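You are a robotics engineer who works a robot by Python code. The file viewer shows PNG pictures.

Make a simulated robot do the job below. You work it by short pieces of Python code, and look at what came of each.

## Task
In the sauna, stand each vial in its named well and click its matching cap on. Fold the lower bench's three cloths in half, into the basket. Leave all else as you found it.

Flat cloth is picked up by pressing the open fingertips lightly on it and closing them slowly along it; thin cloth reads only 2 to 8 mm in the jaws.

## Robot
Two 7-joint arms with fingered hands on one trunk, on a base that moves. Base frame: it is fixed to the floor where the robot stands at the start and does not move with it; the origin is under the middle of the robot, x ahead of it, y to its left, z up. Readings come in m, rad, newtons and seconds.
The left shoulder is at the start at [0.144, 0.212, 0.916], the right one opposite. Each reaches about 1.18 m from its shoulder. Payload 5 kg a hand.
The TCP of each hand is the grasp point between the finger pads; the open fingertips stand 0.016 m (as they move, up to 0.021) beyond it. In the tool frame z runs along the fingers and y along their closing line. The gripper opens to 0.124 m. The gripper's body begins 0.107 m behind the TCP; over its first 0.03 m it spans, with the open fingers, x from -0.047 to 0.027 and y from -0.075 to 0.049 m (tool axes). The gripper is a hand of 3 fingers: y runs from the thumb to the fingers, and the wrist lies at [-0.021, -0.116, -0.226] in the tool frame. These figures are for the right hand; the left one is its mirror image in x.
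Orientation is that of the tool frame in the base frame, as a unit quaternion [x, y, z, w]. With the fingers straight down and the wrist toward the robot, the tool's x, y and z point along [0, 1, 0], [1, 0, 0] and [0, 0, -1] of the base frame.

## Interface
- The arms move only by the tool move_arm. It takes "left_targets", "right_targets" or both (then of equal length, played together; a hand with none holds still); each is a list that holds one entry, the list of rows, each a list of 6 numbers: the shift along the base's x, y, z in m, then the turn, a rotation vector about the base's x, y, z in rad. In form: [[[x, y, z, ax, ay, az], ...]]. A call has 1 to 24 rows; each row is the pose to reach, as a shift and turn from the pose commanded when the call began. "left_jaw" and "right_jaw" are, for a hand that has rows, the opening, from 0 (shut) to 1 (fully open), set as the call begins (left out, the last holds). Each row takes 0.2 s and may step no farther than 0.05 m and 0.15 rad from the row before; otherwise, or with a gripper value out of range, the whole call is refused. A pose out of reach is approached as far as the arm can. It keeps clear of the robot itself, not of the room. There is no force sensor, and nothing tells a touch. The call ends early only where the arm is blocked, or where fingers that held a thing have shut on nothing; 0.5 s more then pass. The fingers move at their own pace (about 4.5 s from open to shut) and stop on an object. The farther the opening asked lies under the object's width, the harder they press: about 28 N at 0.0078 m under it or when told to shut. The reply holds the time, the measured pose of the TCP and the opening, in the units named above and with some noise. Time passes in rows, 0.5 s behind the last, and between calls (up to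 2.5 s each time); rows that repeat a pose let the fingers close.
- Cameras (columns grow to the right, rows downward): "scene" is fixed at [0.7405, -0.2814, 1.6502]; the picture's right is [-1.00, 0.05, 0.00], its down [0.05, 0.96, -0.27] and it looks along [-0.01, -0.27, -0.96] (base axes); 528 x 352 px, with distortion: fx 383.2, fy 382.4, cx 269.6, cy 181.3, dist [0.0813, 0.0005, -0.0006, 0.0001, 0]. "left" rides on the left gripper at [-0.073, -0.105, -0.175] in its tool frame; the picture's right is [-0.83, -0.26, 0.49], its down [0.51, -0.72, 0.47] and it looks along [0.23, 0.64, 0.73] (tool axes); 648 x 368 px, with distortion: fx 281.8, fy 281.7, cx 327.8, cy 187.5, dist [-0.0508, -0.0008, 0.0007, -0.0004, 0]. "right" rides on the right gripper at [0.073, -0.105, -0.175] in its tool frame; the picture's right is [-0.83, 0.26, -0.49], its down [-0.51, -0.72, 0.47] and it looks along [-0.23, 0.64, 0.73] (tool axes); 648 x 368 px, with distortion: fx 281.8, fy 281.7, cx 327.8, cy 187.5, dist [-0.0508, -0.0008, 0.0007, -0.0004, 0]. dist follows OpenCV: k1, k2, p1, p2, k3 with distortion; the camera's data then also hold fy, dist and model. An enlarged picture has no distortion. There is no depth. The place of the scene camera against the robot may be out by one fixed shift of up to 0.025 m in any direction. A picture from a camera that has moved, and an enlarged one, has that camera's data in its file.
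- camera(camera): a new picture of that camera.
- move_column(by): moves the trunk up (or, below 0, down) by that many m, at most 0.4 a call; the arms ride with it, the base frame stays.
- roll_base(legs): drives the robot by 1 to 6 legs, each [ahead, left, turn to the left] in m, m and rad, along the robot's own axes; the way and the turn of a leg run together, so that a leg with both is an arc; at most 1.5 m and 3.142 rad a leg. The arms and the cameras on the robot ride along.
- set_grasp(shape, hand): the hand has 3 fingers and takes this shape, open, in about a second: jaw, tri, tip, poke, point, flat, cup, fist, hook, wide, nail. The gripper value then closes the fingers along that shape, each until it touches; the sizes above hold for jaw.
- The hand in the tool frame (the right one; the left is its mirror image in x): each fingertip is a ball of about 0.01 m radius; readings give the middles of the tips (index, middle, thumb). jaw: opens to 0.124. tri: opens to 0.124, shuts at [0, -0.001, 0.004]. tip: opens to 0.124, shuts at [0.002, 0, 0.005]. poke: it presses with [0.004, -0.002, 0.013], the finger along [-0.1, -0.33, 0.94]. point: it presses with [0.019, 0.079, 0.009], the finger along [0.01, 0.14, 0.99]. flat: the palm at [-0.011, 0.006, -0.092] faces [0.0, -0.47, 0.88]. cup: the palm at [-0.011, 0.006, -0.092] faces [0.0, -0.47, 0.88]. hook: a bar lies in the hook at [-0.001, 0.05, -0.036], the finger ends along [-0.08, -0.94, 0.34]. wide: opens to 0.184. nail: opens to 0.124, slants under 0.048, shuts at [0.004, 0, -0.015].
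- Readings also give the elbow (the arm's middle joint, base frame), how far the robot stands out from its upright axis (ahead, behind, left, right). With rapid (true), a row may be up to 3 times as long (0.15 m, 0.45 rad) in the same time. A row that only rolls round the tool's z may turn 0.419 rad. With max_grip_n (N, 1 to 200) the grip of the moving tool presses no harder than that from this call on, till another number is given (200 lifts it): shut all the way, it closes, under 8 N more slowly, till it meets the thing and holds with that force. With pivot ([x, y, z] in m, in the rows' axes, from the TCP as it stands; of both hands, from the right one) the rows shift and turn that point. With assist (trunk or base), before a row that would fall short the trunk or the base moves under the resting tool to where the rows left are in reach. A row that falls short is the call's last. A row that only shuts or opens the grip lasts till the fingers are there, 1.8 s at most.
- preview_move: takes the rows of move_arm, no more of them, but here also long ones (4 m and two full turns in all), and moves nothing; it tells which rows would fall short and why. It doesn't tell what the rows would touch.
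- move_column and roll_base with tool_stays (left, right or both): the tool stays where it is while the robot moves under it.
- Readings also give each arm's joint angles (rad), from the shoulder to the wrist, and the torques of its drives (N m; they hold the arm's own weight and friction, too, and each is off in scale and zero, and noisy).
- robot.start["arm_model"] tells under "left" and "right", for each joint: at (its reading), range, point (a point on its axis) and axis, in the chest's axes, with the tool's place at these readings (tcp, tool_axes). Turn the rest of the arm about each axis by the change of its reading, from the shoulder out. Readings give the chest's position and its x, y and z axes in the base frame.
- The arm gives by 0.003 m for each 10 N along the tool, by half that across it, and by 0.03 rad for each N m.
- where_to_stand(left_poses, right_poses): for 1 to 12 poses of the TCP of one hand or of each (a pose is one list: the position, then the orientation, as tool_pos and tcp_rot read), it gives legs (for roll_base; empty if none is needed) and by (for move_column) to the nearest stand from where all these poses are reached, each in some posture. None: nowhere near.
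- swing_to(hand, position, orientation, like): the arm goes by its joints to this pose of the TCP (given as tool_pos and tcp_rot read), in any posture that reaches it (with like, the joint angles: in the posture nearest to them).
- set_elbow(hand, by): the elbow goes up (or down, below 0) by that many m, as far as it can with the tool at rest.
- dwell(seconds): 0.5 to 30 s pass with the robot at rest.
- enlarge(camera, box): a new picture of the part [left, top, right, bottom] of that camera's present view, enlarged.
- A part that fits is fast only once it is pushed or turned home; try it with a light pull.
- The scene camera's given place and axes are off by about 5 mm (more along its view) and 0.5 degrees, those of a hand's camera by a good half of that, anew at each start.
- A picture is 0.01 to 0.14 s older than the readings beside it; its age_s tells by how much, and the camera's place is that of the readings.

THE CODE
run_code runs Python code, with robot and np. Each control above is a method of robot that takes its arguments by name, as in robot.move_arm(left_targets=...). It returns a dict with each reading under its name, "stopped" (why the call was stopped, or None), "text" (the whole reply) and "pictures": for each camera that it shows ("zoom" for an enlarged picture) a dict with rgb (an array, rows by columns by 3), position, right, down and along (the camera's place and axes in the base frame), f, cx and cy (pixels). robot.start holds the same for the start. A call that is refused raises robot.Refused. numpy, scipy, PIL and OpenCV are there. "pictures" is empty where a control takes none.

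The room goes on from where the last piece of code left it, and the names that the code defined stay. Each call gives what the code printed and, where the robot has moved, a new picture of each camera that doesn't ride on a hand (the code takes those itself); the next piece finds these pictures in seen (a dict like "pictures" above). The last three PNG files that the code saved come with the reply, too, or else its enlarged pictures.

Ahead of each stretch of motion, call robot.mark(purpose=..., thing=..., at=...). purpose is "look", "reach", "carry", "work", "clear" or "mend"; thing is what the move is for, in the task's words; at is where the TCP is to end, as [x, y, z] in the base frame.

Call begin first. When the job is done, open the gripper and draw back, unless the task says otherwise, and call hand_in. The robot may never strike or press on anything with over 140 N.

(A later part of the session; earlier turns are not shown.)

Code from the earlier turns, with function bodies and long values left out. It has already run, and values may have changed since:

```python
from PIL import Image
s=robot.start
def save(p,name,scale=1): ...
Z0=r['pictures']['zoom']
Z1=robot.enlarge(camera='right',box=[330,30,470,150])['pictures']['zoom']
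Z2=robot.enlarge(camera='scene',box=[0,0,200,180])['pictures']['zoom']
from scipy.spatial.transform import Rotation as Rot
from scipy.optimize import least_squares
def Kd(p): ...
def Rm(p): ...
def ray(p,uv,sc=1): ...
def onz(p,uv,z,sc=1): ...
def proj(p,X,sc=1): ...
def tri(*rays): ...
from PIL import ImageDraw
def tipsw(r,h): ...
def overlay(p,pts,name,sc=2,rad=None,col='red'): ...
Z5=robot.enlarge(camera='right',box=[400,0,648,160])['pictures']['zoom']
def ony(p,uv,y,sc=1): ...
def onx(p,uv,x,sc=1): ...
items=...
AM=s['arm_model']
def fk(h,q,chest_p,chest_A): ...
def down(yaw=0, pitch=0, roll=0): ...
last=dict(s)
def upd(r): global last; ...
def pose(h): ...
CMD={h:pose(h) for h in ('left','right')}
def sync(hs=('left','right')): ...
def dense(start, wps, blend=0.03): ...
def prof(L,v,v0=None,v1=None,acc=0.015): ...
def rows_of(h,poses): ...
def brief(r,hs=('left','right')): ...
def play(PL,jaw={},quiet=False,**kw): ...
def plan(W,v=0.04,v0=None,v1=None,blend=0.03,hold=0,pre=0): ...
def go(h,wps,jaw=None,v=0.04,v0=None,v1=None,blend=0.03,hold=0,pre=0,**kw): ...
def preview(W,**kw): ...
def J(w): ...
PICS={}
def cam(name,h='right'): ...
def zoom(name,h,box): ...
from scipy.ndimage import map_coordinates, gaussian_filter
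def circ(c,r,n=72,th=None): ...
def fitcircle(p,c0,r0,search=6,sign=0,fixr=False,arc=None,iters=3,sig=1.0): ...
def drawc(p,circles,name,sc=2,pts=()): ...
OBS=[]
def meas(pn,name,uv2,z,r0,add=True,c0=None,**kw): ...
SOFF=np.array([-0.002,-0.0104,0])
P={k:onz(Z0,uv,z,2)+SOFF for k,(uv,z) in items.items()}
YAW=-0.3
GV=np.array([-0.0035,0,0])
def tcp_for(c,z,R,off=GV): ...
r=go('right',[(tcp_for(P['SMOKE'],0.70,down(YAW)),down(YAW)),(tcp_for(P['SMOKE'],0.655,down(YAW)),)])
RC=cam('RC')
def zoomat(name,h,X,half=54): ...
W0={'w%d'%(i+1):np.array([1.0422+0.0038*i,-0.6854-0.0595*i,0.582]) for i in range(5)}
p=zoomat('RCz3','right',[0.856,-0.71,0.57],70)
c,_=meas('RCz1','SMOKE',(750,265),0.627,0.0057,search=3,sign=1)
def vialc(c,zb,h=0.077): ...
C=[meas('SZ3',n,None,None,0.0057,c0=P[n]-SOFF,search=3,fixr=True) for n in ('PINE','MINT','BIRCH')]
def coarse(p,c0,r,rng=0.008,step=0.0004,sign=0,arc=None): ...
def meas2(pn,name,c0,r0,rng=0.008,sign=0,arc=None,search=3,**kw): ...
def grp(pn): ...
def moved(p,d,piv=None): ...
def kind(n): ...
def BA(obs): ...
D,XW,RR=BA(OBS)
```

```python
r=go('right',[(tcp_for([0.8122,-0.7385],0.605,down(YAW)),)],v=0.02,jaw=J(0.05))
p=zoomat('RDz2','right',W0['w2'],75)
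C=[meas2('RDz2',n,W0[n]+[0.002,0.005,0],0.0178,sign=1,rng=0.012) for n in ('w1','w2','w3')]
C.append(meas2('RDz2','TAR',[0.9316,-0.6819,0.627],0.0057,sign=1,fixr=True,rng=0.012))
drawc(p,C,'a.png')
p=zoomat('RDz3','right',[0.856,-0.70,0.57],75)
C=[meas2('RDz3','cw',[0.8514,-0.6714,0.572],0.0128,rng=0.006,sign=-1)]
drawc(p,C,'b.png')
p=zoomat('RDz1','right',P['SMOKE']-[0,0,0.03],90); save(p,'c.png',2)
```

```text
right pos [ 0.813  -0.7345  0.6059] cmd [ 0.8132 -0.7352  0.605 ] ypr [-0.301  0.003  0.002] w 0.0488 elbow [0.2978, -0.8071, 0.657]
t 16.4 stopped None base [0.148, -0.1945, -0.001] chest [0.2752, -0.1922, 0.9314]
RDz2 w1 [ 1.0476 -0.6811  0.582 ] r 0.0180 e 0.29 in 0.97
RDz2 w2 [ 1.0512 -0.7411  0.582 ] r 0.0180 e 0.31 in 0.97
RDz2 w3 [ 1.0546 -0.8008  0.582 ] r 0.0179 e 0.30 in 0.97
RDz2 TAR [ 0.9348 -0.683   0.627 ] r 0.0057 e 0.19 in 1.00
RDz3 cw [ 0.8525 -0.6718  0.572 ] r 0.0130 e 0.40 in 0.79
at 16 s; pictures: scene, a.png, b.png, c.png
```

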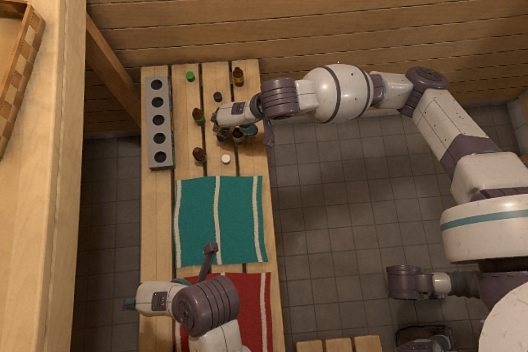

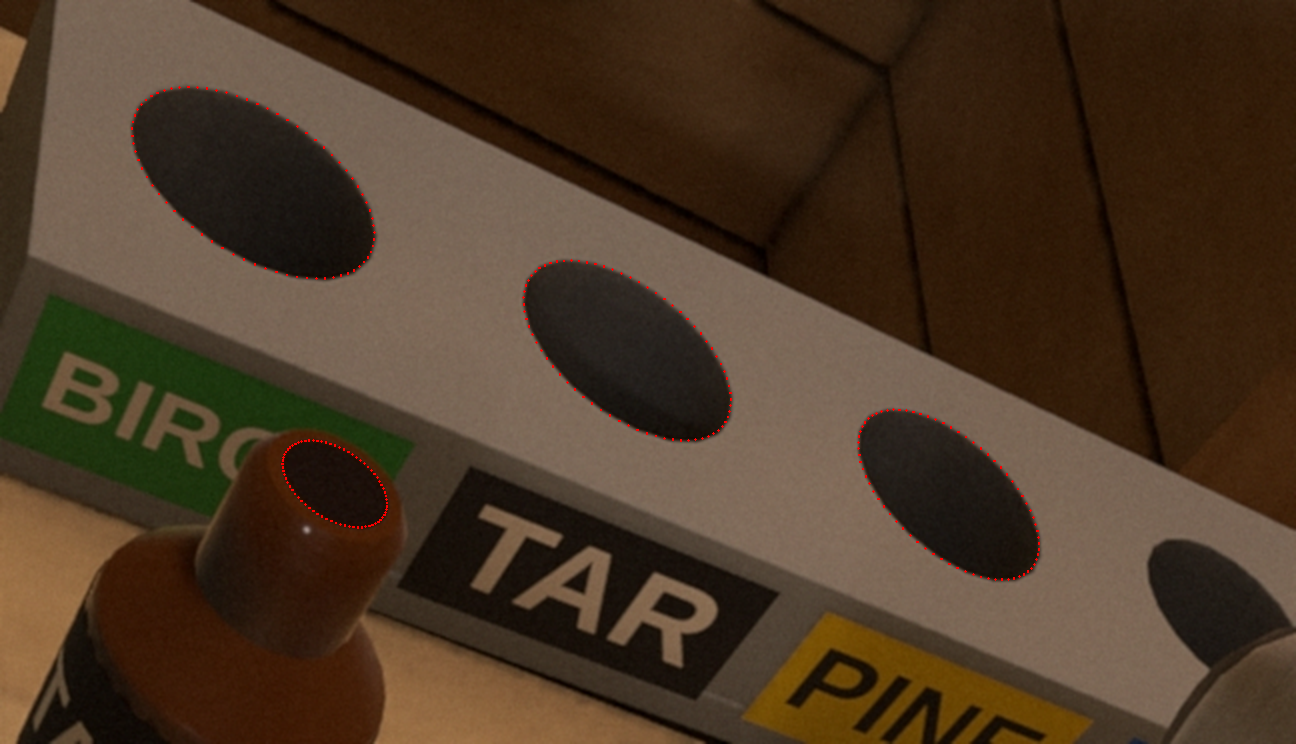

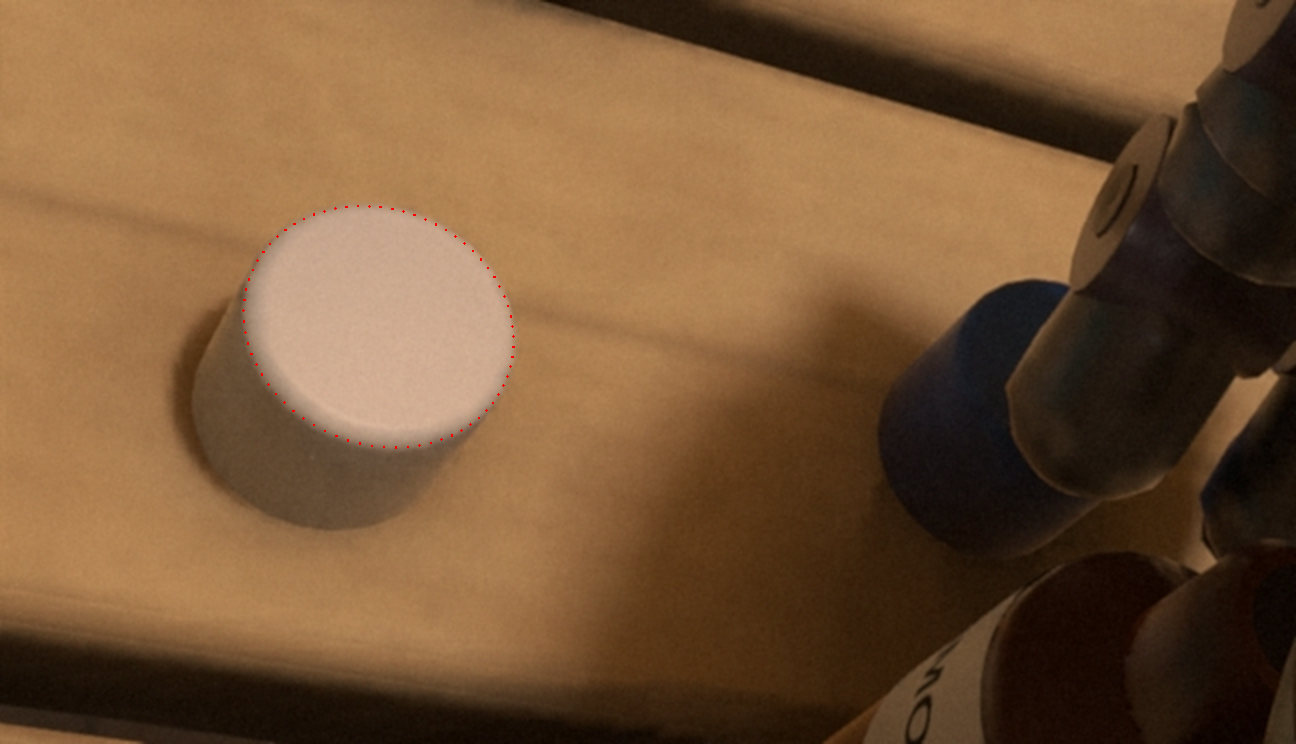

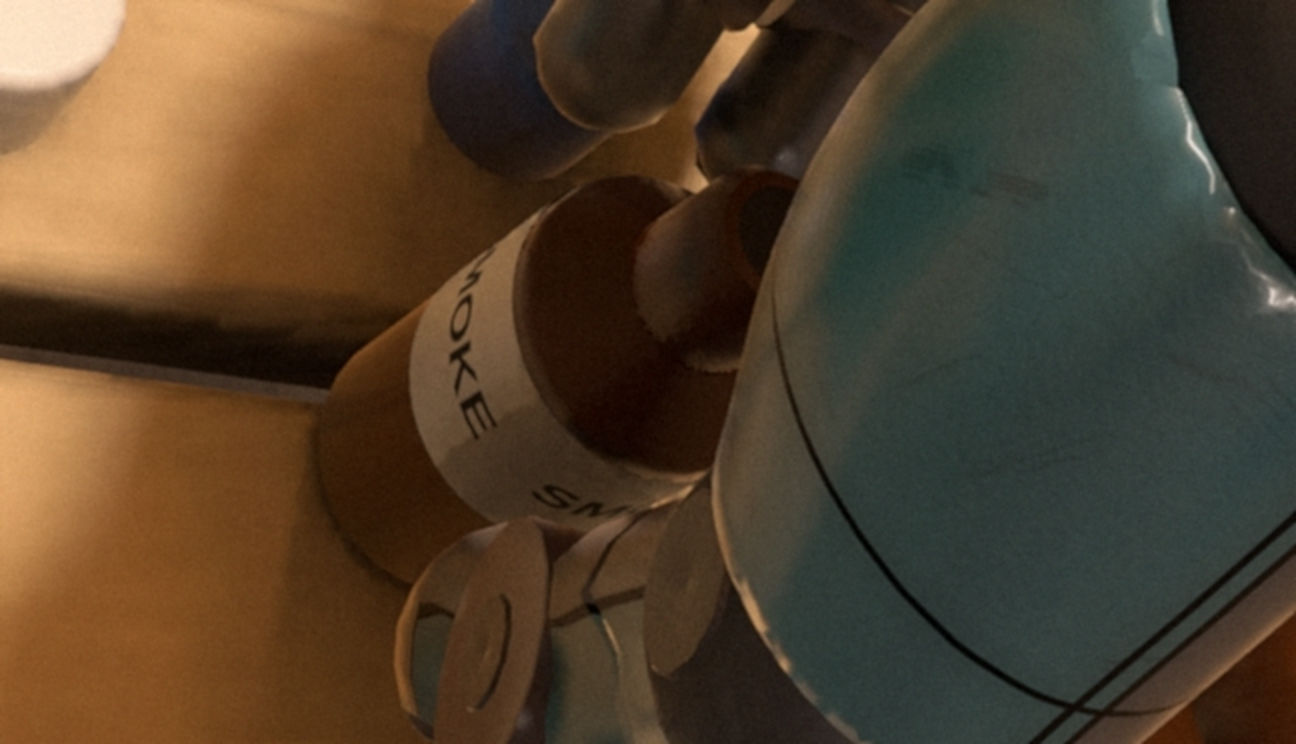

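```python
def jac(h,rd):
    q=rd[h+'_joint angles']; m=AM[h]; R=np.eye(3); t=np.zeros(3); C=np.array(rd['chest axes']).T; out=[]
    for i in range(7):
        p=np.array(m['point'][i]); a=np.array(m['axis'][i]); a=a/np.linalg.norm(a)
        out.append((C@(R@p+t)+rd['chest position'],C@R@a))
        Ri=Rot.from_rotvec(a*(q[i]-m['at'][i])).as_matrix(); t=t+R@(p-Ri@p); R=R@Ri
    return out
def armerr(h,rd,dq,X):
    dp=np.zeros(3); dr=np.zeros(3)
    for (p,a),d in zip(jac(h,rd),dq): dp+=d*np.cross(a,X-p); dr+=d*a
    return dp,dr
def station(rd): return tuple(np.round(np.array(rd['robot x, y, heading'][:2])/0.05).astype(int))
def camcorr(p,M,extra=None):
    if p['cam']=='scene': return moved(p,M['scene'])
    h=p['cam']; rd=p['rd']
    if '_J' not in p: p['_J']=np.array([np.r_[np.cross(a,p['position']-pt),a] for pt,a in jac(h,rd)]).T; p['_R']=Rot.from_quat(rd[h+'_tcp_rot']).as_matrix()
    d=p['_J']@M['dq'+h]+np.r_[p['_R']@M['m'+h][:3],p['_R']@M['m'+h][3:]]
    st=M.get(('st',station(rd)))
    if st is not None:
        b=np.r_[rd['robot x, y, heading'][:2],0]; d=d+np.r_[np.array([st[0],st[1],0])+np.cross([0,0,st[2]],p['position']-b),0,0,st[2]]
    d=d+M.get(('g',grp2(p)),np.zeros(6))
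    if extra is not None: d=d+extra
    return moved(p,d)
def grp2(p): return (p['cam'],p['rd']['t'])
TIPOBS=[]
def BA2(obs,M0=None):
    blocks={'scene':np.r_[[.015]*3,[.008]*3],'dqright':np.full(7,.003),'mright':np.r_[[.002]*3,[.004]*3]}
    for o in obs:
        p=PICS[o[0]]
        if p['cam']!='scene':
            blocks[('g',grp2(p))]=np.r_[[.0003]*3,[.0008]*3]; blocks[('st',station(p['rd']))]=np.array([.002,.002,.002])
    names=sorted(set(o[1] for o in obs)); init={**W0,**P}
    keys=list(blocks); sig=np.concatenate([blocks[k] for k in keys]); nb=len(sig)
    x0=np.r_[np.concatenate([(M0 or {}).get(k,0*blocks[k]) for k in keys]),np.concatenate([init[n][:2] for n in names]),0.588,0.578,0.633,0.0175]
    def unpack(x):
        M={};i=0
        for k in keys: M[k]=x[i:i+len(blocks[k])]; i+=len(blocks[k])
        z=dict(w=x[-4],c=x[-3],v=x[-2])
        return M,{n:np.array([x[nb+2*i],x[nb+2*i+1],z[kind(n)]]) for i,n in enumerate(names)},x[-1]
    def res(x):
        M,X,rw=unpack(x); out=[]; cache={}
        for pn,n,uv,ra in obs:
            if pn not in cache: q=camcorr(PICS[pn],M); cache[pn]=(q,Rm(q))
            q,R=cache[pn]; Xc=(X[n]-q['position'])@R; dep=Xc[2]
            sg={'w':0.00012,'c':0.0004,'v':0.00025}[kind(n)]*q['f']/dep
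            out+=list((Xc[:2]/dep*q['f']+[q['cx'],q['cy']]-uv)/sg)
            if ra and kind(n)=='w': out.append((ra*dep-rw)/0.0002)
        return np.r_[out,x[:nb]/sig]
    o=least_squares(res,x0,x_scale=1e-3,loss='soft_l1'); M,X,rw=unpack(o.x)
    cov=np.linalg.inv(o.jac.T@o.jac)
    print('rms',np.sqrt(np.mean(o.fun**2)),'rw',rw,'sd z',np.sqrt(np.diag(cov))[-4:])
    return M,X,rw
M,XW,RW=BA2(OBS)
for k in M: print(k,M[k])
for n in XW: print(n,XW[n])
def truetcp(h='right',rd=None):
    rd=last if rd is None else rd
    p=np.array(rd[h+'_tool_pos']); dp,dr=armerr(h,rd,M['dq'+h],p)
    st=M.get(('st',station(rd)),np.zeros(3)); b=np.r_[rd['robot x, y, heading'][:2],0]
    dp=dp+np.array([st[0],st[1],0])+np.cross([0,0,st[2]],p-b); dr=dr+[0,0,st[2]]
    return p+dp,Rot.from_rotvec(dr)*Rot.from_quat(rd[h+'_tcp_rot'])
tp,tR=truetcp(); print('true tcp',tp,'vial top in tool',tR.inv().apply(XW['SMOKE']-tp))
q=camcorr(PICS['RDz1'],M); c=XW['SMOKE']
tips=tp+tR.apply(last['right_fingertips'])
def vial2(c,zt): return [((c[0],c[1],zt-0.076),0.0160),((c[0],c[1],zt-0.050),0.0162,'yellow'),((c[0],c[1],zt-0.026),0.0162),((c[0],c[1],zt-0.014),0.0085,'lime'),((c[0],c[1],zt),0.0055,'cyan')]
drawc(q,vial2(c,c[2]),'a.png',pts=tips)
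```

```text
rms 0.5180971167649814 rw 0.01737850889884844 sd z [0.0033 0.0031 0.003  0.0001]
scene [-0.0022 -0.0127 -0.0037  0.001  -0.0028  0.0026]
dqright [-0.0001  0.0049  0.0023  0.001  -0.0012  0.005  -0.0001]
mright [ 0.0004 -0.0001 -0.0001 -0.0017 -0.0021  0.0012]
('g', ('right', 10.6)) [ 0.0001 -0.     -0.0001  0.0002  0.0001  0.0002]
('st', (np.int64(3), np.int64(-4))) [0.0009 0.0004 0.0008]
('g', ('right', 15.1)) [ 0.      0.      0.0001 -0.0001 -0.0003 -0.0002]
('g', ('right', 0.0)) [-0.     -0.      0.     -0.0002 -0.0001 -0.0001]
('st', (np.int64(0), np.int64(0))) [-0.0008 -0.0002 -0.001 ]
('g', ('right', 16.4)) [-0.0001  0.     -0.0001 -0.      0.0003 -0.    ]
BIRCH [ 0.9295 -0.8027  0.6385]
MINT [ 0.7805 -0.805   0.6385]
PINE [ 0.8077 -0.9301  0.6385]
SMOKE [ 0.8132 -0.7359  0.6385]
TAR [ 0.9279 -0.6811  0.6385]
cb [ 0.8675 -0.7461  0.5794]
cg [ 0.9599 -0.9516  0.5794]
ck [ 0.8752 -0.8784  0.5794]
cw [ 0.8531 -0.6722  0.5794]
cy [ 0.8342 -0.816   0.5794]
w1 [ 1.0399 -0.6802  0.5938]
w2 [ 1.0442 -0.7386  0.5938]
w3 [ 1.0485 -0.7969  0.5938]
w4 [ 1.0527 -0.8552  0.5938]
w5 [ 1.0569 -0.9135  0.5938]
true tcp [ 0.8157 -0.7352  0.6094] vial top in tool [-0.0015 -0.002  -0.0291]
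at 16 s; pictures: a.png
```

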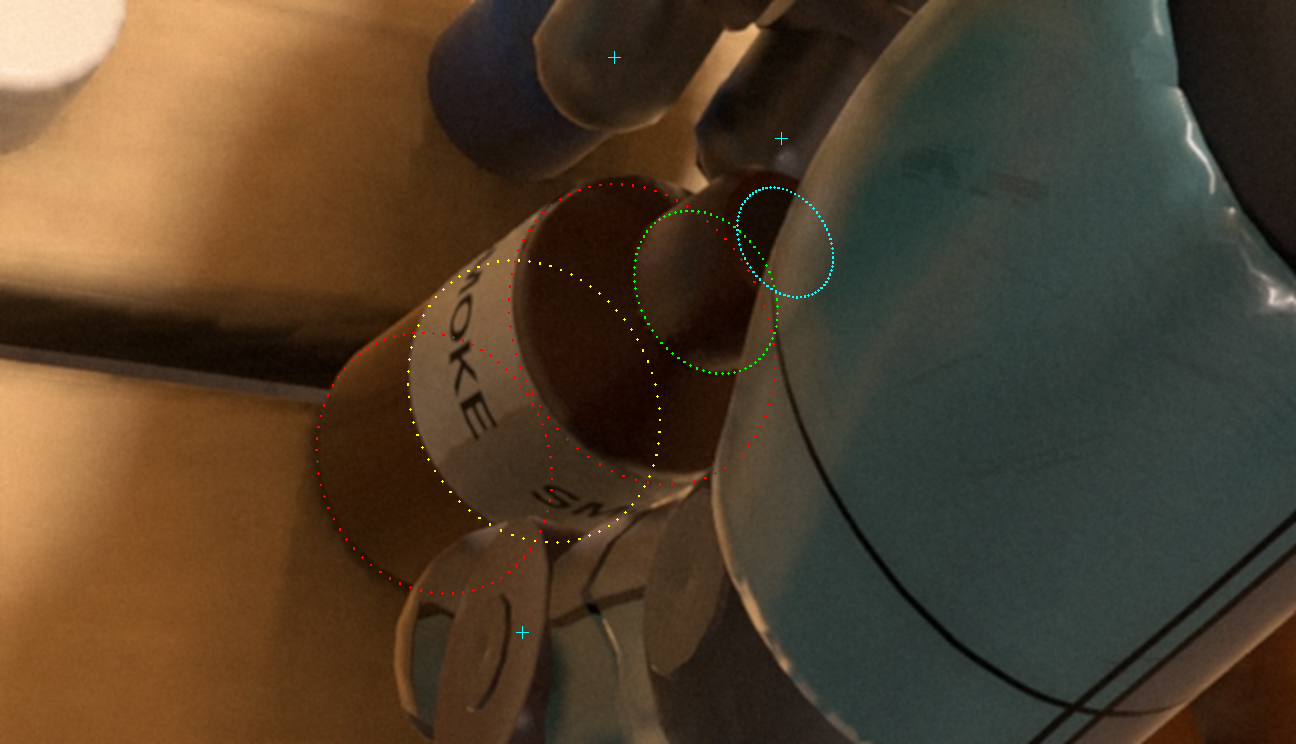

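```python
d=tR.apply([0.0015,-0.0015,-0.002])
r=go('right',[(CMD['right'][0]+d,)],jaw=0,hold=6,max_grip_n=15)
print(last['right_fingertips'])
p=zoomat('REz1','right',P['SMOKE']-[0,0,0.03],90)
tp,tR=truetcp(); print('vial top in tool',tR.inv().apply(XW['SMOKE']-tp))
c=XW['SMOKE']
def vial2(c,zt): return [((c[0],c[1],zt-0.076),0.0160),((c[0],c[1],zt-0.0497),0.0162,'yellow'),((c[0],c[1],zt-0.0250),0.0162),((c[0],c[1],zt-0.014),0.0085,'lime'),((c[0],c[1],zt),0.0055,'cyan')]
drawc(camcorr(p,M),vial2(c,c[2]),'a.png',pts=tp+tR.apply(last['right_fingertips']))
```

```text
right pos [ 0.8112 -0.7332  0.6074] cmd [ 0.8122 -0.7333  0.607 ] ypr [-0.301  0.002  0.001] w 0.0253 elbow [0.298, -0.8071, 0.658]
t 18.1 stopped None base [0.148, -0.1945, -0.001] chest [0.2752, -0.1922, 0.9313]
[[0.0095, 0.0212, 0.0052], [-0.0158, 0.0188, 0.0039], [-0.0005, -0.0234, 0.0026]]
vial top in tool [-0.0022  0.0001 -0.0276]
at 18 s; pictures: scene, a.png
```

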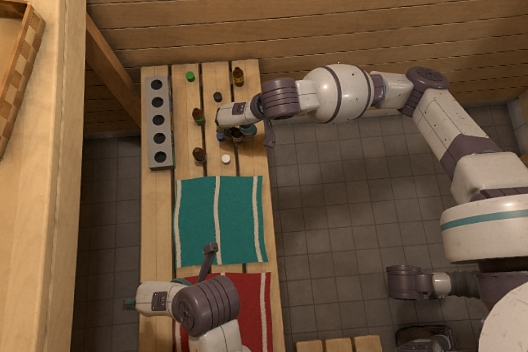

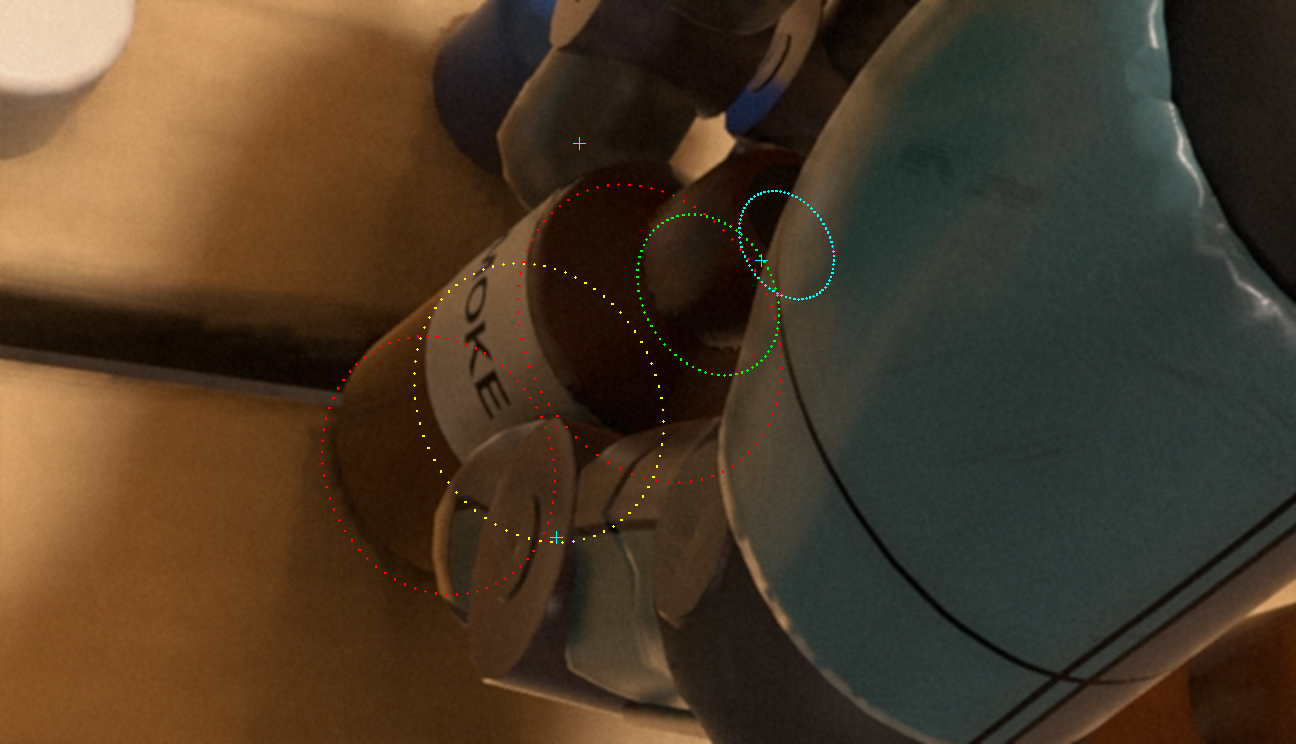

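```python
def edgefit(p,curves,x0,search=6,iters=3,prior=None,sig=1.0):
    """curves(x)-> list of (N,3) polylines; fits x so they lie on image edges"""
    img=gaussian_filter(np.sqrt(np.asarray(p['rgb'],float)),(sig,sig,0)); x=np.array(x0,float); H,W=img.shape[:2]
    for it in range(iters):
        sr=max(2.5,search/(1+it)); Es=[];Ns=[];oks=[]
        for cv in curves(x):
            U=proj(p,cv); T=np.gradient(U,axis=0); N=np.c_[T[:,1],-T[:,0]]; N/=np.linalg.norm(N,axis=1)[:,None]
            ts=np.arange(-sr,sr+.01,0.1); Q=U[:,None]+ts[None,:,None]*N[:,None]
            pr=np.stack([map_coordinates(img[...,k],[Q[...,1],Q[...,0]],order=1,mode='nearest') for k in range(3)],-1)
            G=np.linalg.norm(gaussian_filter(pr,(1,5,0),order=(0,1,0),mode='nearest'),axis=2); k=G.argmax(1)
            Es.append(U+ts[k][:,None]*N); Ns.append(N); oks.append((k>0)&(k<len(ts)-1)&(U[:,0]>2)&(U[:,0]<W-3)&(U[:,1]>2)&(U[:,1]<H-3))
        E=np.vstack(Es);N=np.vstack(Ns);ok=np.concatenate(oks)
        def res(y):
            e=((proj(p,np.vstack(curves(y)))-E)*N).sum(1)[ok]
            return e if prior is None else np.r_[e,(y-np.array(x0))/np.array(prior)]
        o=least_squares(res,x,loss='cauchy',f_scale=0.7,x_scale=1e-3); x=o.x
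    e=((proj(p,np.vstack(curves(x)))-E)*N).sum(1)
    return x,float(np.median(np.abs(e))),float(((np.abs(e)<1)&ok).mean())
def drawp(p,curves,name,sc=2,cols=('red','yellow','cyan','lime','magenta','white')):
    im=Image.fromarray((255*(np.asarray(p['rgb'])/255.)**0.7).astype(np.uint8)); im=im.resize((im.width*sc,im.height*sc),Image.LANCZOS); d=ImageDraw.Draw(im)
    for i,cv in enumerate(curves):
        for u,v in proj(p,cv,sc): d.ellipse([u-.8,v-.8,u+.8,v+.8],fill=cols[i%len(cols)])
    im.save(name)
def arc(c,r,a0,a1,n=40): return circ(c,r,th=np.radians(np.linspace(a0,a1,n)))
# vial dimensions from the unoccluded view RCz1 (axis from the mouth)
q=camcorr(PICS['RCz1'],M); c=XW['SMOKE']
az=np.degrees(np.arctan2(*(q['position']-c)[[1,0]])); print(az)
def cv(x): return [arc((c[0],c[1],c[2]-x[0]),x[3],az-70,az+70),arc((c[0],c[1],c[2]-x[1]),x[4],az-75,az+75),arc((c[0],c[1],c[2]-x[2]),x[4],az-75,az+60)]
x,e,f=edgefit(q,cv,[0.076,0.0497,0.026,0.016,0.0162]); print(x,e,f); drawp(q,cv(x),'a.png'); VD=x
for uv in [(752,137),(288,525)]: print('post',ony(camcorr({**Z5,'cam':'right','rd':dict(s)},M),uv,-0.995,2))
for uv in [(700,92),(245,490)]: print('post',onx(camcorr({**Z5,'cam':'right','rd':dict(s)},M),uv,1.14,2))
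print('post s',onx(camcorr({**Z2,'cam':'scene'},M),(558,415),1.14,2),onx(camcorr({**Z2,'cam':'scene'},M),(558,445),1.14,2))
print('bench end',[onz(camcorr(Z0,M),uv,0.5625,2) for uv in [(181,97),(500,72),(815,48)]])
```

```text
128.2606421459811
[0.0786 0.0493 0.0249 0.0154 0.0163] 0.44897227834134634 0.7333333333333333
post [ 1.1959 -0.995   0.8902]
post [ 1.1985 -0.995   0.5558]
post [ 1.14   -0.9278  0.8879]
post [ 1.14   -0.9228  0.5788]
post s [ 1.14   -0.8993  0.4864] [ 1.14   -0.8737  0.483 ]
bench end [array([ 1.1173, -0.995 ,  0.5625]), array([ 0.9309, -1.0027,  0.5625]), array([ 0.7456, -1.0098,  0.5625])]
at 18 s; pictures: a.png
```

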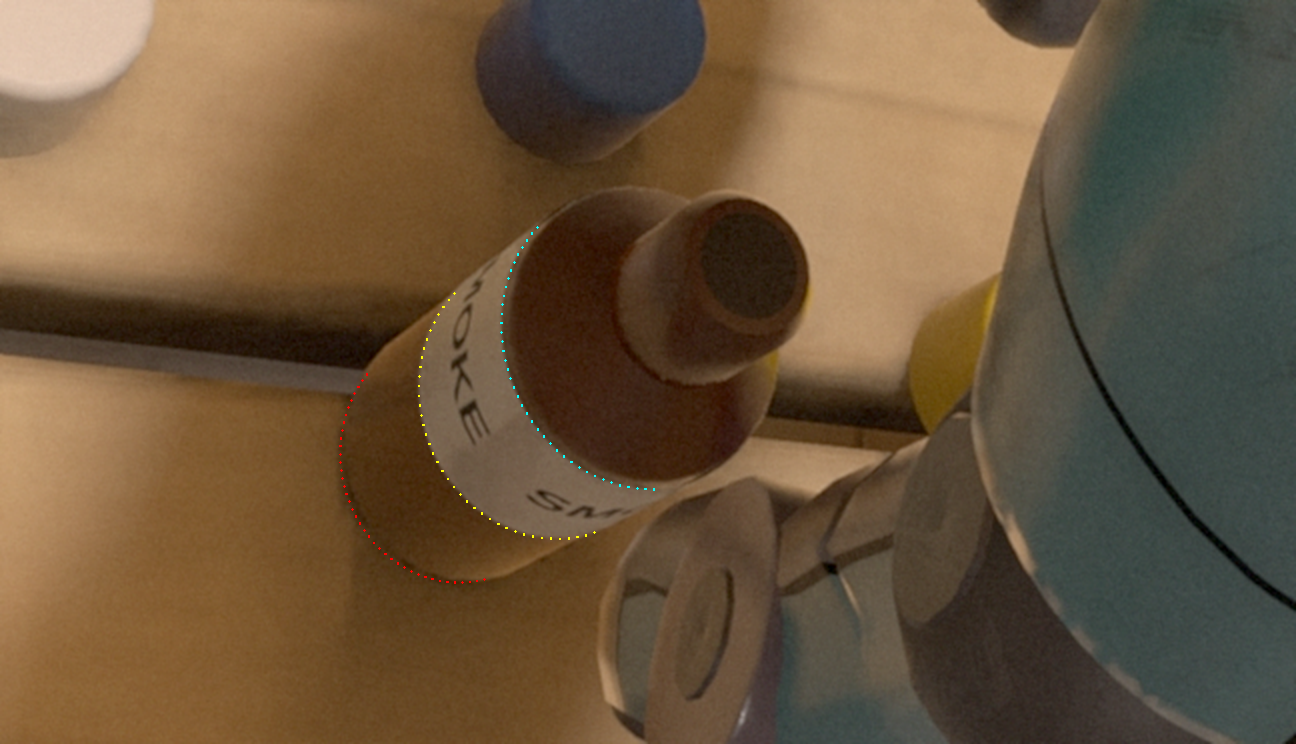

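```python
def vialcurves(q,top,tilt=(0,0),a=(-65,25),parts='bLUs'):
    top=np.array(top); az=np.degrees(np.arctan2(*(q['position']-top)[[1,0]])); R=Rot.from_rotvec([tilt[0],tilt[1],0]); piv=top-[0,0,0.035]
    out=[]
    if 'b' in parts: out.append(arc(top-[0,0,0.0755],0.0159,az+a[0]+10,az+a[1]+20))
    if 'L' in parts: out.append(arc(top-[0,0,0.0493],0.0163,az+a[0],az+a[1]-5))
    if 'U' in parts: out.append(arc(top-[0,0,0.0249],0.0163,az+a[0],az+a[1]))
    if 's' in parts:
        dist=np.linalg.norm((q['position']-top)[:2]); th=np.radians(az)-np.arccos(0.016/dist)
        out.append(np.array([top+[0.0160*np.cos(th),0.0160*np.sin(th),-z] for z in np.linspace(0.052,0.072,25)]))
    return [piv+R.apply(o-piv) for o in out]
def tocam(q,X): return (np.array(X)-q['position'])@Rm(q)
def fromcam(q,Xc): return q['position']+Rm(q)@Xc
q=camcorr(PICS['REz1'],M); c=XW['SMOKE']+tR.apply([0,0.002,0])
x,e,f=edgefit(q,lambda x:vialcurves(q,[x[0],x[1],c[2]],parts='LUs'),c[:2],search=8); print(x,e,f)
top=np.array([x[0],x[1],c[2]]); drawp(q,vialcurves(q,top),'a.png')
HELD=tocam(q,top); print('in tool',tR.inv().apply(top-tp))
def told_for(target_pt,held_tool,R):
    """told TCP such that the held point lands at target_pt (true frame), with the present error"""
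    tp,tR=truetcp(); err=tp-np.array(last['right_tool_pos'])
    return np.array(target_pt)-(tR*Rot.from_quat(last['right_tcp_rot']).inv()*R).apply(held_tool)-err
HT=tR.inv().apply(top-tp)
tgt=told_for(XW['w5']+[0,0,0.076+0.012],HT,down(YAW)); print(tgt)
p0=CMD['right'][0]
W={'right':[(np.r_[p0[:2],0.705],),(np.r_[tgt[:2],0.705],),(tgt,)]}
preview(W)
robot.mark(purpose='carry',thing='SMOKE vial',at=list(tgt-[0,0,0.04]))
r=go('right',W['right'],blend=0.035); print(last['right_fingertips'],last['stands out'],last['right_joint angles'])
p=cam('RF'); save(p,'b.png',2)
p=zoomat('RFz1','right',XW['w5']+[0,0,0.03],90); save(p,'c.png',2)
```

```text
[ 0.8156 -0.737 ] 0.32287347489823304 0.780952380952381
in tool [-0.0025  0.0028 -0.0276]
[ 1.0526 -0.9097  0.6507]
every row is in reach
right fingertips at the last pose, as now bent (base frame): [[1.075, -0.907, 0.646], [1.065, -0.93, 0.647], [1.029, -0.902, 0.648]]
right pos [ 1.0521 -0.9085  0.6503] cmd [ 1.0526 -0.9097  0.6507] ypr [-0.301 -0.001  0.002] w 0.0246 elbow [0.53, -0.779, 0.7379]
t 21.3 stopped None base [0.148, -0.1945, -0.001] chest [0.2761, -0.1924, 0.93]
[[0.0095, 0.0212, 0.0052], [-0.0158, 0.0188, 0.0039], [-0.0005, -0.0234, 0.0026]] [0.97, 0.3, 0.41, 0.77] [1.595, 0.918, -0.232, 1.15, 0.792, -1.297, 0.082]
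at 21 s; pictures: scene, a.png, b.png, c.png
```

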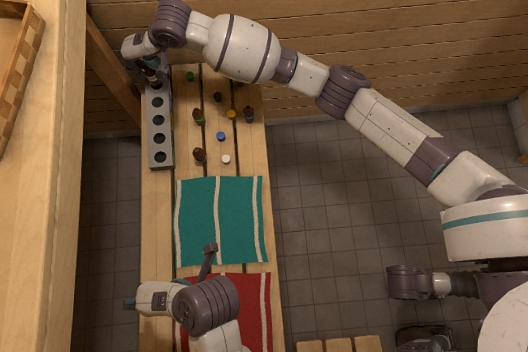

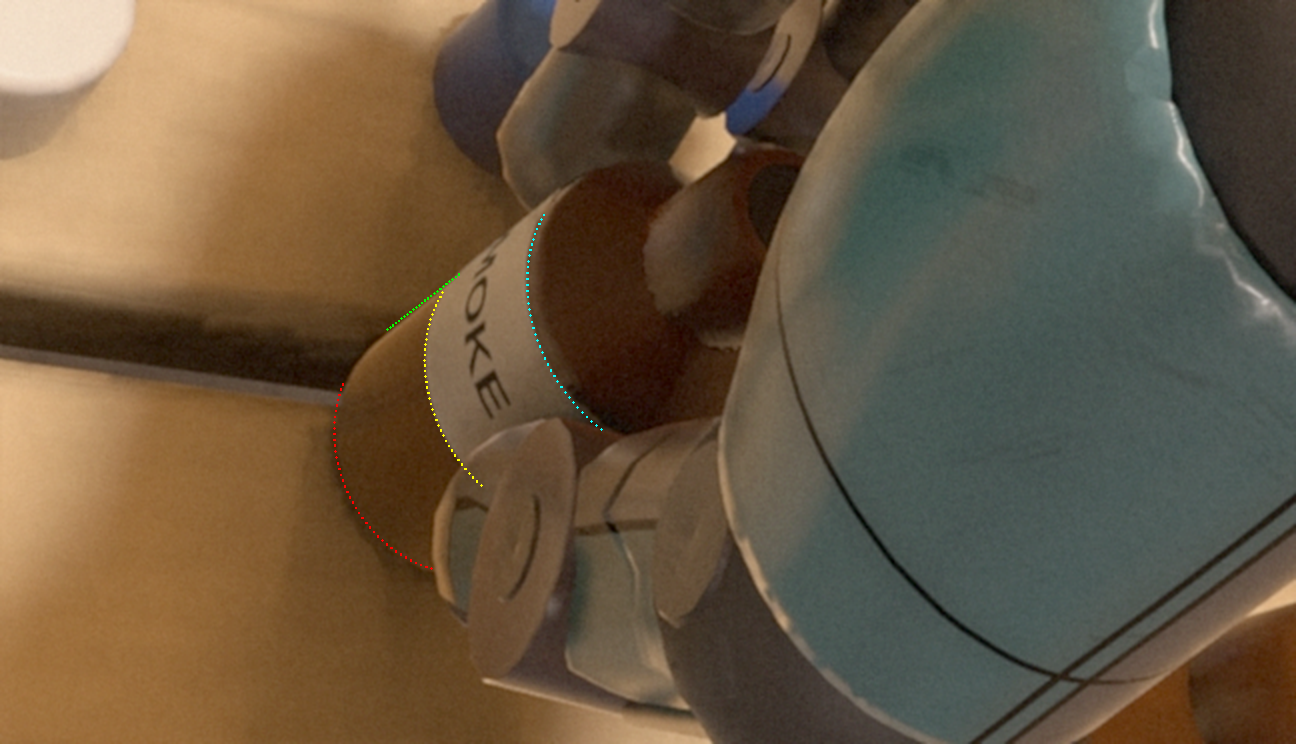

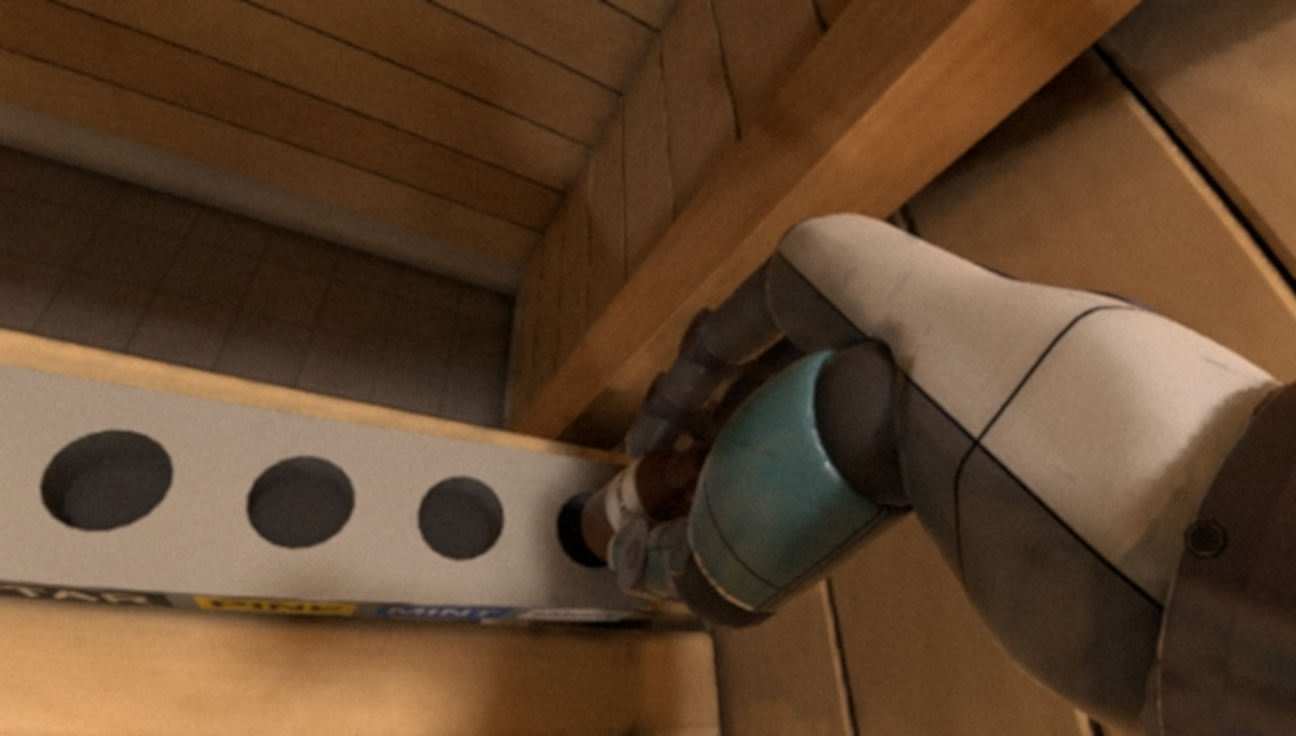

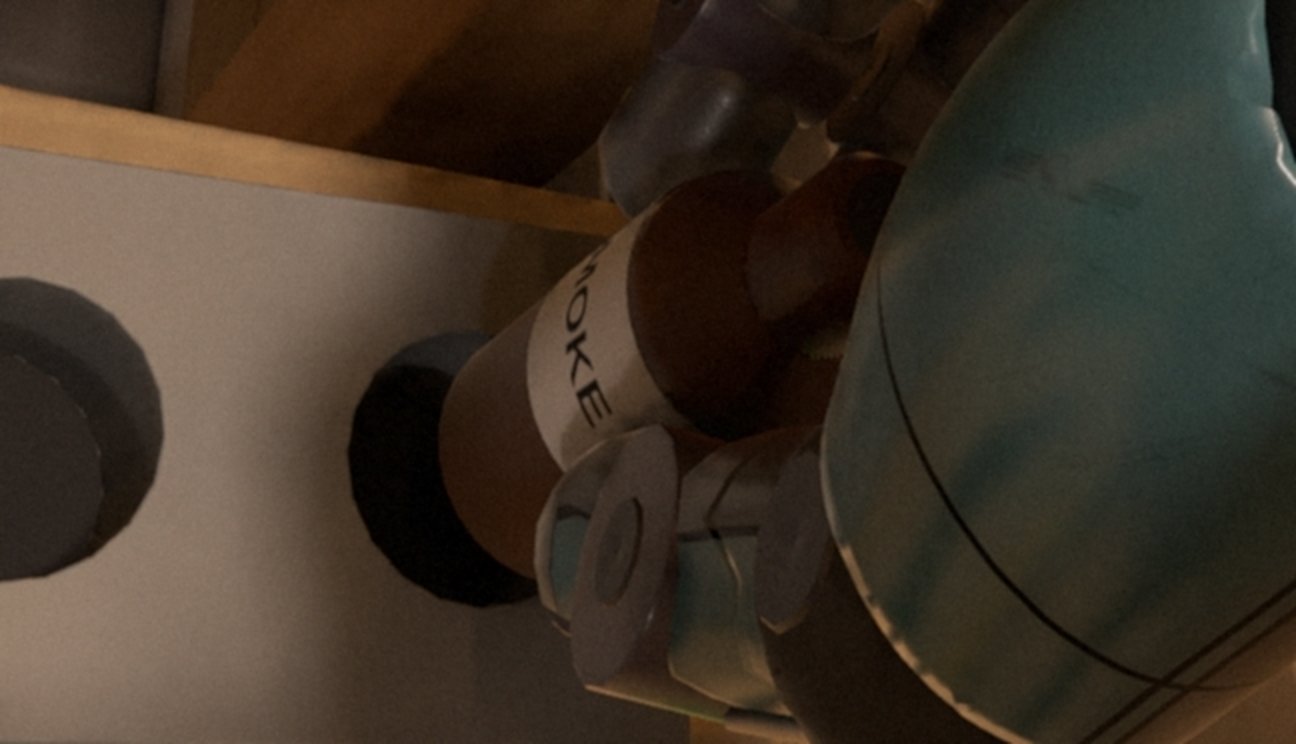

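```python
def measw(pn,n,r=None,arc_=None,sign=1,rng=0.007,**kw):
    """measure model point n in picture pn (initial guess through the corrected camera)"""
    p=PICS[pn]; q=camcorr(p,M); uv=proj(q,XW[n])[0]; c0=onz(p,uv,XW[n][2])
    r={'w':RW,'c':0.0128,'v':0.0055}[kind(n)] if r is None else r
    return meas2(pn,n,c0,r,rng=rng,sign=sign,arc=arc_,**kw)
for n in ('w2','w3','w4'):
    zoomat('RF'+n,'right',XW[n],70); measw('RF'+n,n)
az=np.degrees(np.arctan2(*(PICS['RFz1']['position']-XW['w5'])[[1,0]]))
c5=measw('RFz1','w5',arc_=(az-90,az+65),fixr=True); drawc(PICS['RFz1'],[c5],'b.png')
M,XW,RW=BA2(OBS,M)
for k in M: print(k,M[k])
for n in XW: print(n,XW[n])
# held vial, recomputed with the new model
q=camcorr(PICS['REz1'],M); c=XW['SMOKE']+[0.002,-0.001,0]
x,e,f=edgefit(q,lambda x:vialcurves(q,[x[0],x[1],c[2]],parts='LUs'),c[:2],search=8); HELD=tocam(q,[x[0],x[1],c[2]]); print(HELD,e,f)
q=camcorr(PICS['RFz1'],M); top=fromcam(q,HELD); print('pred top',top)
x,e,f=edgefit(q,lambda x:vialcurves(q,[x[0],x[1],top[2]],parts='bLUs'),top[:2],search=5); print(x,e,f,'well',XW['w5'],'gap',top[2]-0.076-XW['w5'][2])
drawp(q,vialcurves(q,[x[0],x[1],top[2]])+[circ(XW['w5'],RW)],'a.png')
```

```text
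RFw2 w2 [ 1.0392 -0.7318  0.5938] r 0.0175 e 0.40 in 0.77
RFw3 w3 [ 1.0436 -0.7899  0.5938] r 0.0174 e 0.38 in 0.88
RFw4 w4 [ 1.0481 -0.8475  0.5938] r 0.0173 e 0.30 in 0.88
RFz1 w5 [ 1.0527 -0.9049  0.5938] r 0.0174 e 0.21 in 0.98
rms 0.557676954208972 rw 0.0172435885230638 sd z [0.0031 0.0028 0.0029 0.0001]
scene [-0.0072 -0.0119 -0.0139 -0.0023 -0.0053  0.0055]
dqright [-0.0011  0.0056  0.0002  0.0028 -0.0026  0.0071  0.0002]
mright [ 0.0001 -0.0002 -0.0002 -0.0026 -0.0018  0.0019]
('g', ('right', 10.6)) [ 0.0001 -0.0001 -0.0001 -0.0001  0.      0.0001]
('st', (np.int64(3), np.int64(-4))) [0.     0.0011 0.0003]
('g', ('right', 15.1)) [-0.0001  0.0001  0.0001  0.0001 -0.0001  0.0002]
('g', ('right', 0.0)) [ 0.     -0.     -0.     -0.0001  0.     -0.0001]
('st', (np.int64(0), np.int64(0))) [ 0.0001 -0.0008 -0.0006]
('g', ('right', 16.4)) [-0.0001  0.0001  0.0001  0.     -0.     -0.    ]
('g', ('right', 21.3)) [ 0.     -0.0001 -0.0001 -0.     -0.     -0.0003]
BIRCH [ 0.9265 -0.7997  0.6401]
MINT [ 0.7789 -0.8022  0.6401]
PINE [ 0.8063 -0.9263  0.6401]
SMOKE [ 0.8111 -0.7337  0.6401]
TAR [ 0.9245 -0.6792  0.6401]
cb [ 0.8651 -0.7439  0.5815]
cg [ 0.9573 -0.9477  0.5815]
ck [ 0.8732 -0.8751  0.5815]
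cw [ 0.8506 -0.6706  0.5815]
cy [ 0.8323 -0.8133  0.5815]
w1 [ 1.0356 -0.6782  0.596 ]
w2 [ 1.0401 -0.736   0.596 ]
w3 [ 1.0445 -0.7939  0.596 ]
w4 [ 1.0489 -0.8517  0.596 ]
w5 [ 1.0534 -0.9096  0.596 ]
[0.019  0.0302 0.1928] 0.47450000118481833 0.6761904761904762
pred top [ 1.0521 -0.9141  0.6834]
[ 1.0522 -0.9143] 0.8089375460965352 0.5724137931034483 well [ 1.0534 -0.9096  0.596 ] gap 0.0113749962282097
at 21 s; pictures: b.png, a.png
```

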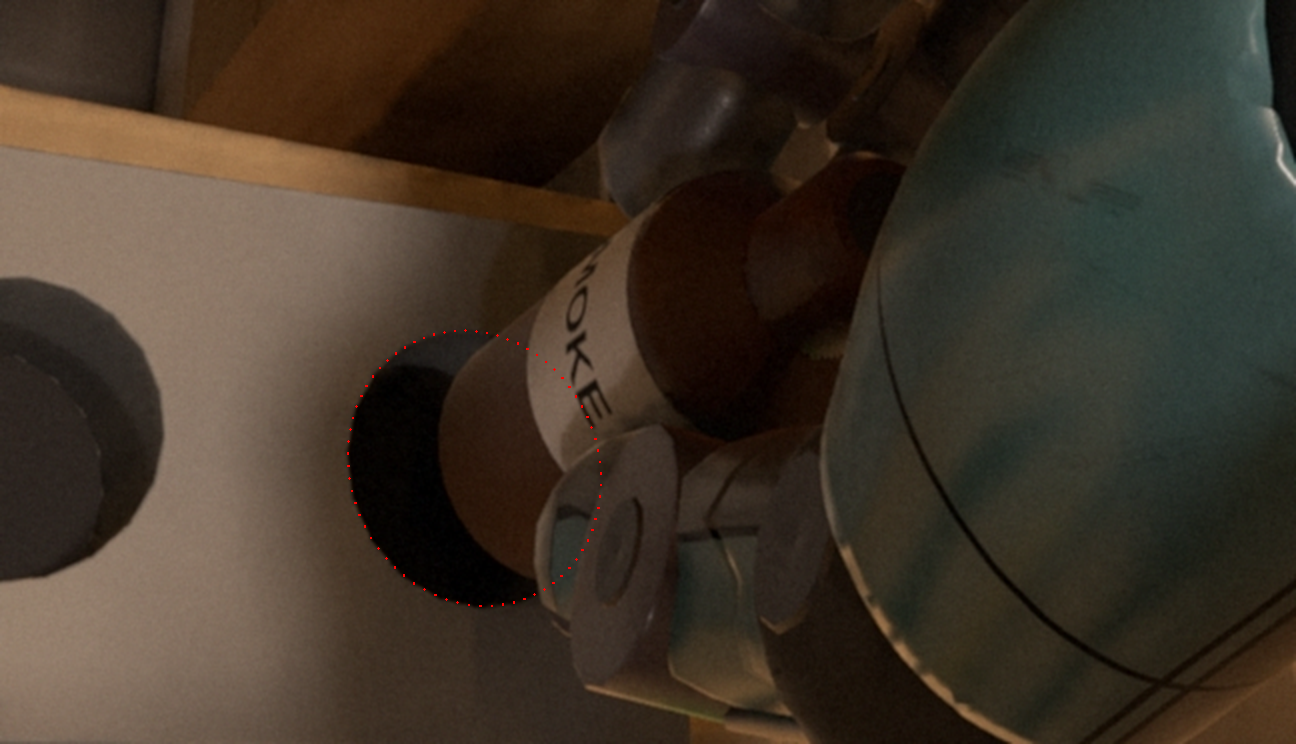

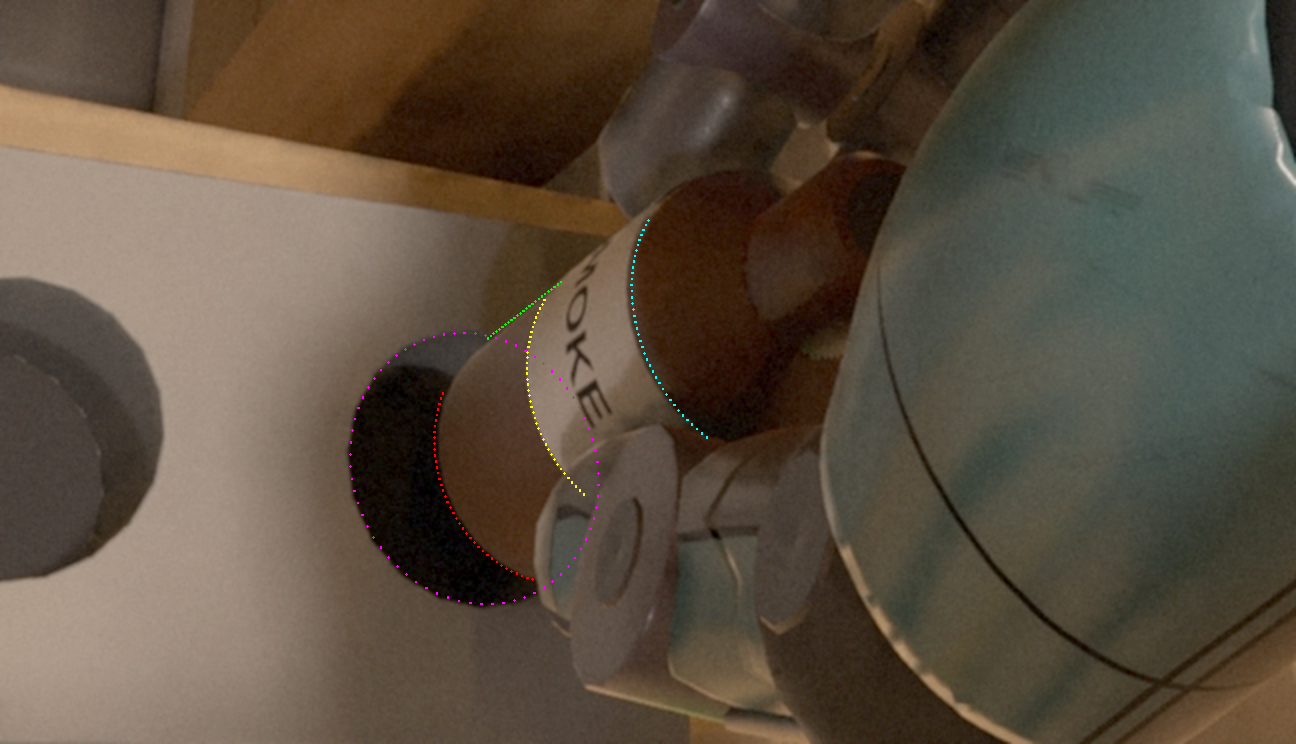

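```python
def vialcurves(q,top,tilt=(0,0),a=(-65,25),parts='bLUs'):
    k=RW/0.017378
    top=np.array(top); az=np.degrees(np.arctan2(*(q['position']-top)[[1,0]])); R=Rot.from_rotvec([tilt[0],tilt[1],0]); piv=top-[0,0,0.035]
    out=[]
    if 'b' in parts: out.append(arc(top-[0,0,0.0750*k],0.0159*k,az+a[0]+10,az+a[1]+10))
    if 'L' in parts: out.append(arc(top-[0,0,0.0493*k],0.0163*k,az+a[0],az+a[1]-15))
    if 'U' in parts: out.append(arc(top-[0,0,0.0249*k],0.0163*k,az+a[0],az+a[1]))
    if 's' in parts:
        dist=np.linalg.norm((q['position']-top)[:2]); th=np.radians(az)-np.arccos(0.016/dist)
        out.append(np.array([top+[0.0160*k*np.cos(th),0.0160*k*np.sin(th),-z] for z in np.linspace(0.052,0.070,25)]))
    return [piv+R.apply(o-piv) for o in out]
def localize(tag,names,arcs={},half=70):
    """zoom on the given model points, return the 6-vector correction of the present camera"""
    ob=[]
    for n in names:
        pn=tag+n; p=zoomat(pn,'right',XW[n],half); q=camcorr(p,M); uv=proj(q,XW[n])[0]
        az=np.degrees(np.arctan2(*(p['position']-XW[n])[[1,0]])); a=arcs.get(n)
        measw(pn,n,arc_=None if a is None else (az+a[0],az+a[1]),fixr=a is not None or kind(n)!='w',sign=1 if kind(n)!='c' else 0,rng=0.004)
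        ob.append(OBS[-1])
    def res(d):
        out=[]
        for pn,n,uv,ra in ob:
            q=camcorr(PICS[pn],M,d); dep=np.dot(XW[n]-q['position'],q['along'])
            out+=list((proj(q,XW[n])[0]-uv)/({'w':0.00012,'c':0.0004,'v':0.0002}[kind(n)]*q['f']/dep))
        return np.r_[out,d[:3]/0.001,d[3:]/0.0015]
    o=least_squares(res,np.zeros(6),x_scale=1e-3,loss='soft_l1'); print('loc',o.x,'res',np.round(o.fun[:-6],1))
    return o.x
def heldvial(tag,d,well,parts='bLUs',draw='a.png'):
    p=zoomat(tag+'v','right',XW[well]+[0,0,0.03],90); q=camcorr(p,M,d); top=fromcam(q,HELD)
    x,e,f=edgefit(q,lambda x:vialcurves(q,[x[0],x[1],top[2]],parts=parts),top[:2],search=5)
    t2=np.array([x[0],x[1],top[2]]); gap=top[2]-0.0752-XW[well][2]
    print('pred',top,'fit',t2,'e %.2f in %.2f'%(e,f),'to well',(XW[well]-t2)[:2],'gap %.4f'%gap)
    drawp(q,vialcurves(q,t2)+[circ(XW[well],RW)],draw); return (XW[well]-t2)*[1,1,0],gap
r=go('right',[(CMD['right'][0]+[0.0012,0.0046,-0.005],),(CMD['right'][0]+[0.0012,0.0046,-0.0105],)],v=0.006)
d=localize('RG',['w2','w3','w4'])
off,gap=heldvial('RG',d,'w5')
```

```text
right pos [ 1.0537 -0.9043  0.6415] cmd [ 1.0538 -0.9051  0.6402] ypr [-0.301 -0.001  0.002] w 0.0231 elbow [0.529, -0.777, 0.7329]
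t 22.4 stopped None base [0.148, -0.1945, -0.001] chest [0.2761, -0.1924, 0.93]
RGw2 w2 [ 1.0386 -0.7324  0.596 ] r 0.0173 e 0.40 in 0.78
RGw3 w3 [ 1.043  -0.7898  0.596 ] r 0.0172 e 0.35 in 0.84
RGw4 w4 [ 1.0474 -0.8469  0.596 ] r 0.0172 e 0.30 in 0.88
loc [ 0.     -0.0003  0.     -0.0002 -0.     -0.0001] res [ 0.  -0.  -0.  -0.   0.   0.1]
pred [ 1.0539 -0.9097  0.6739] fit [ 1.0542 -0.9092  0.6739] e 0.30 in 0.66 to well [-0.0008 -0.0004] gap 0.0027
at 22 s; pictures: scene, a.png
```

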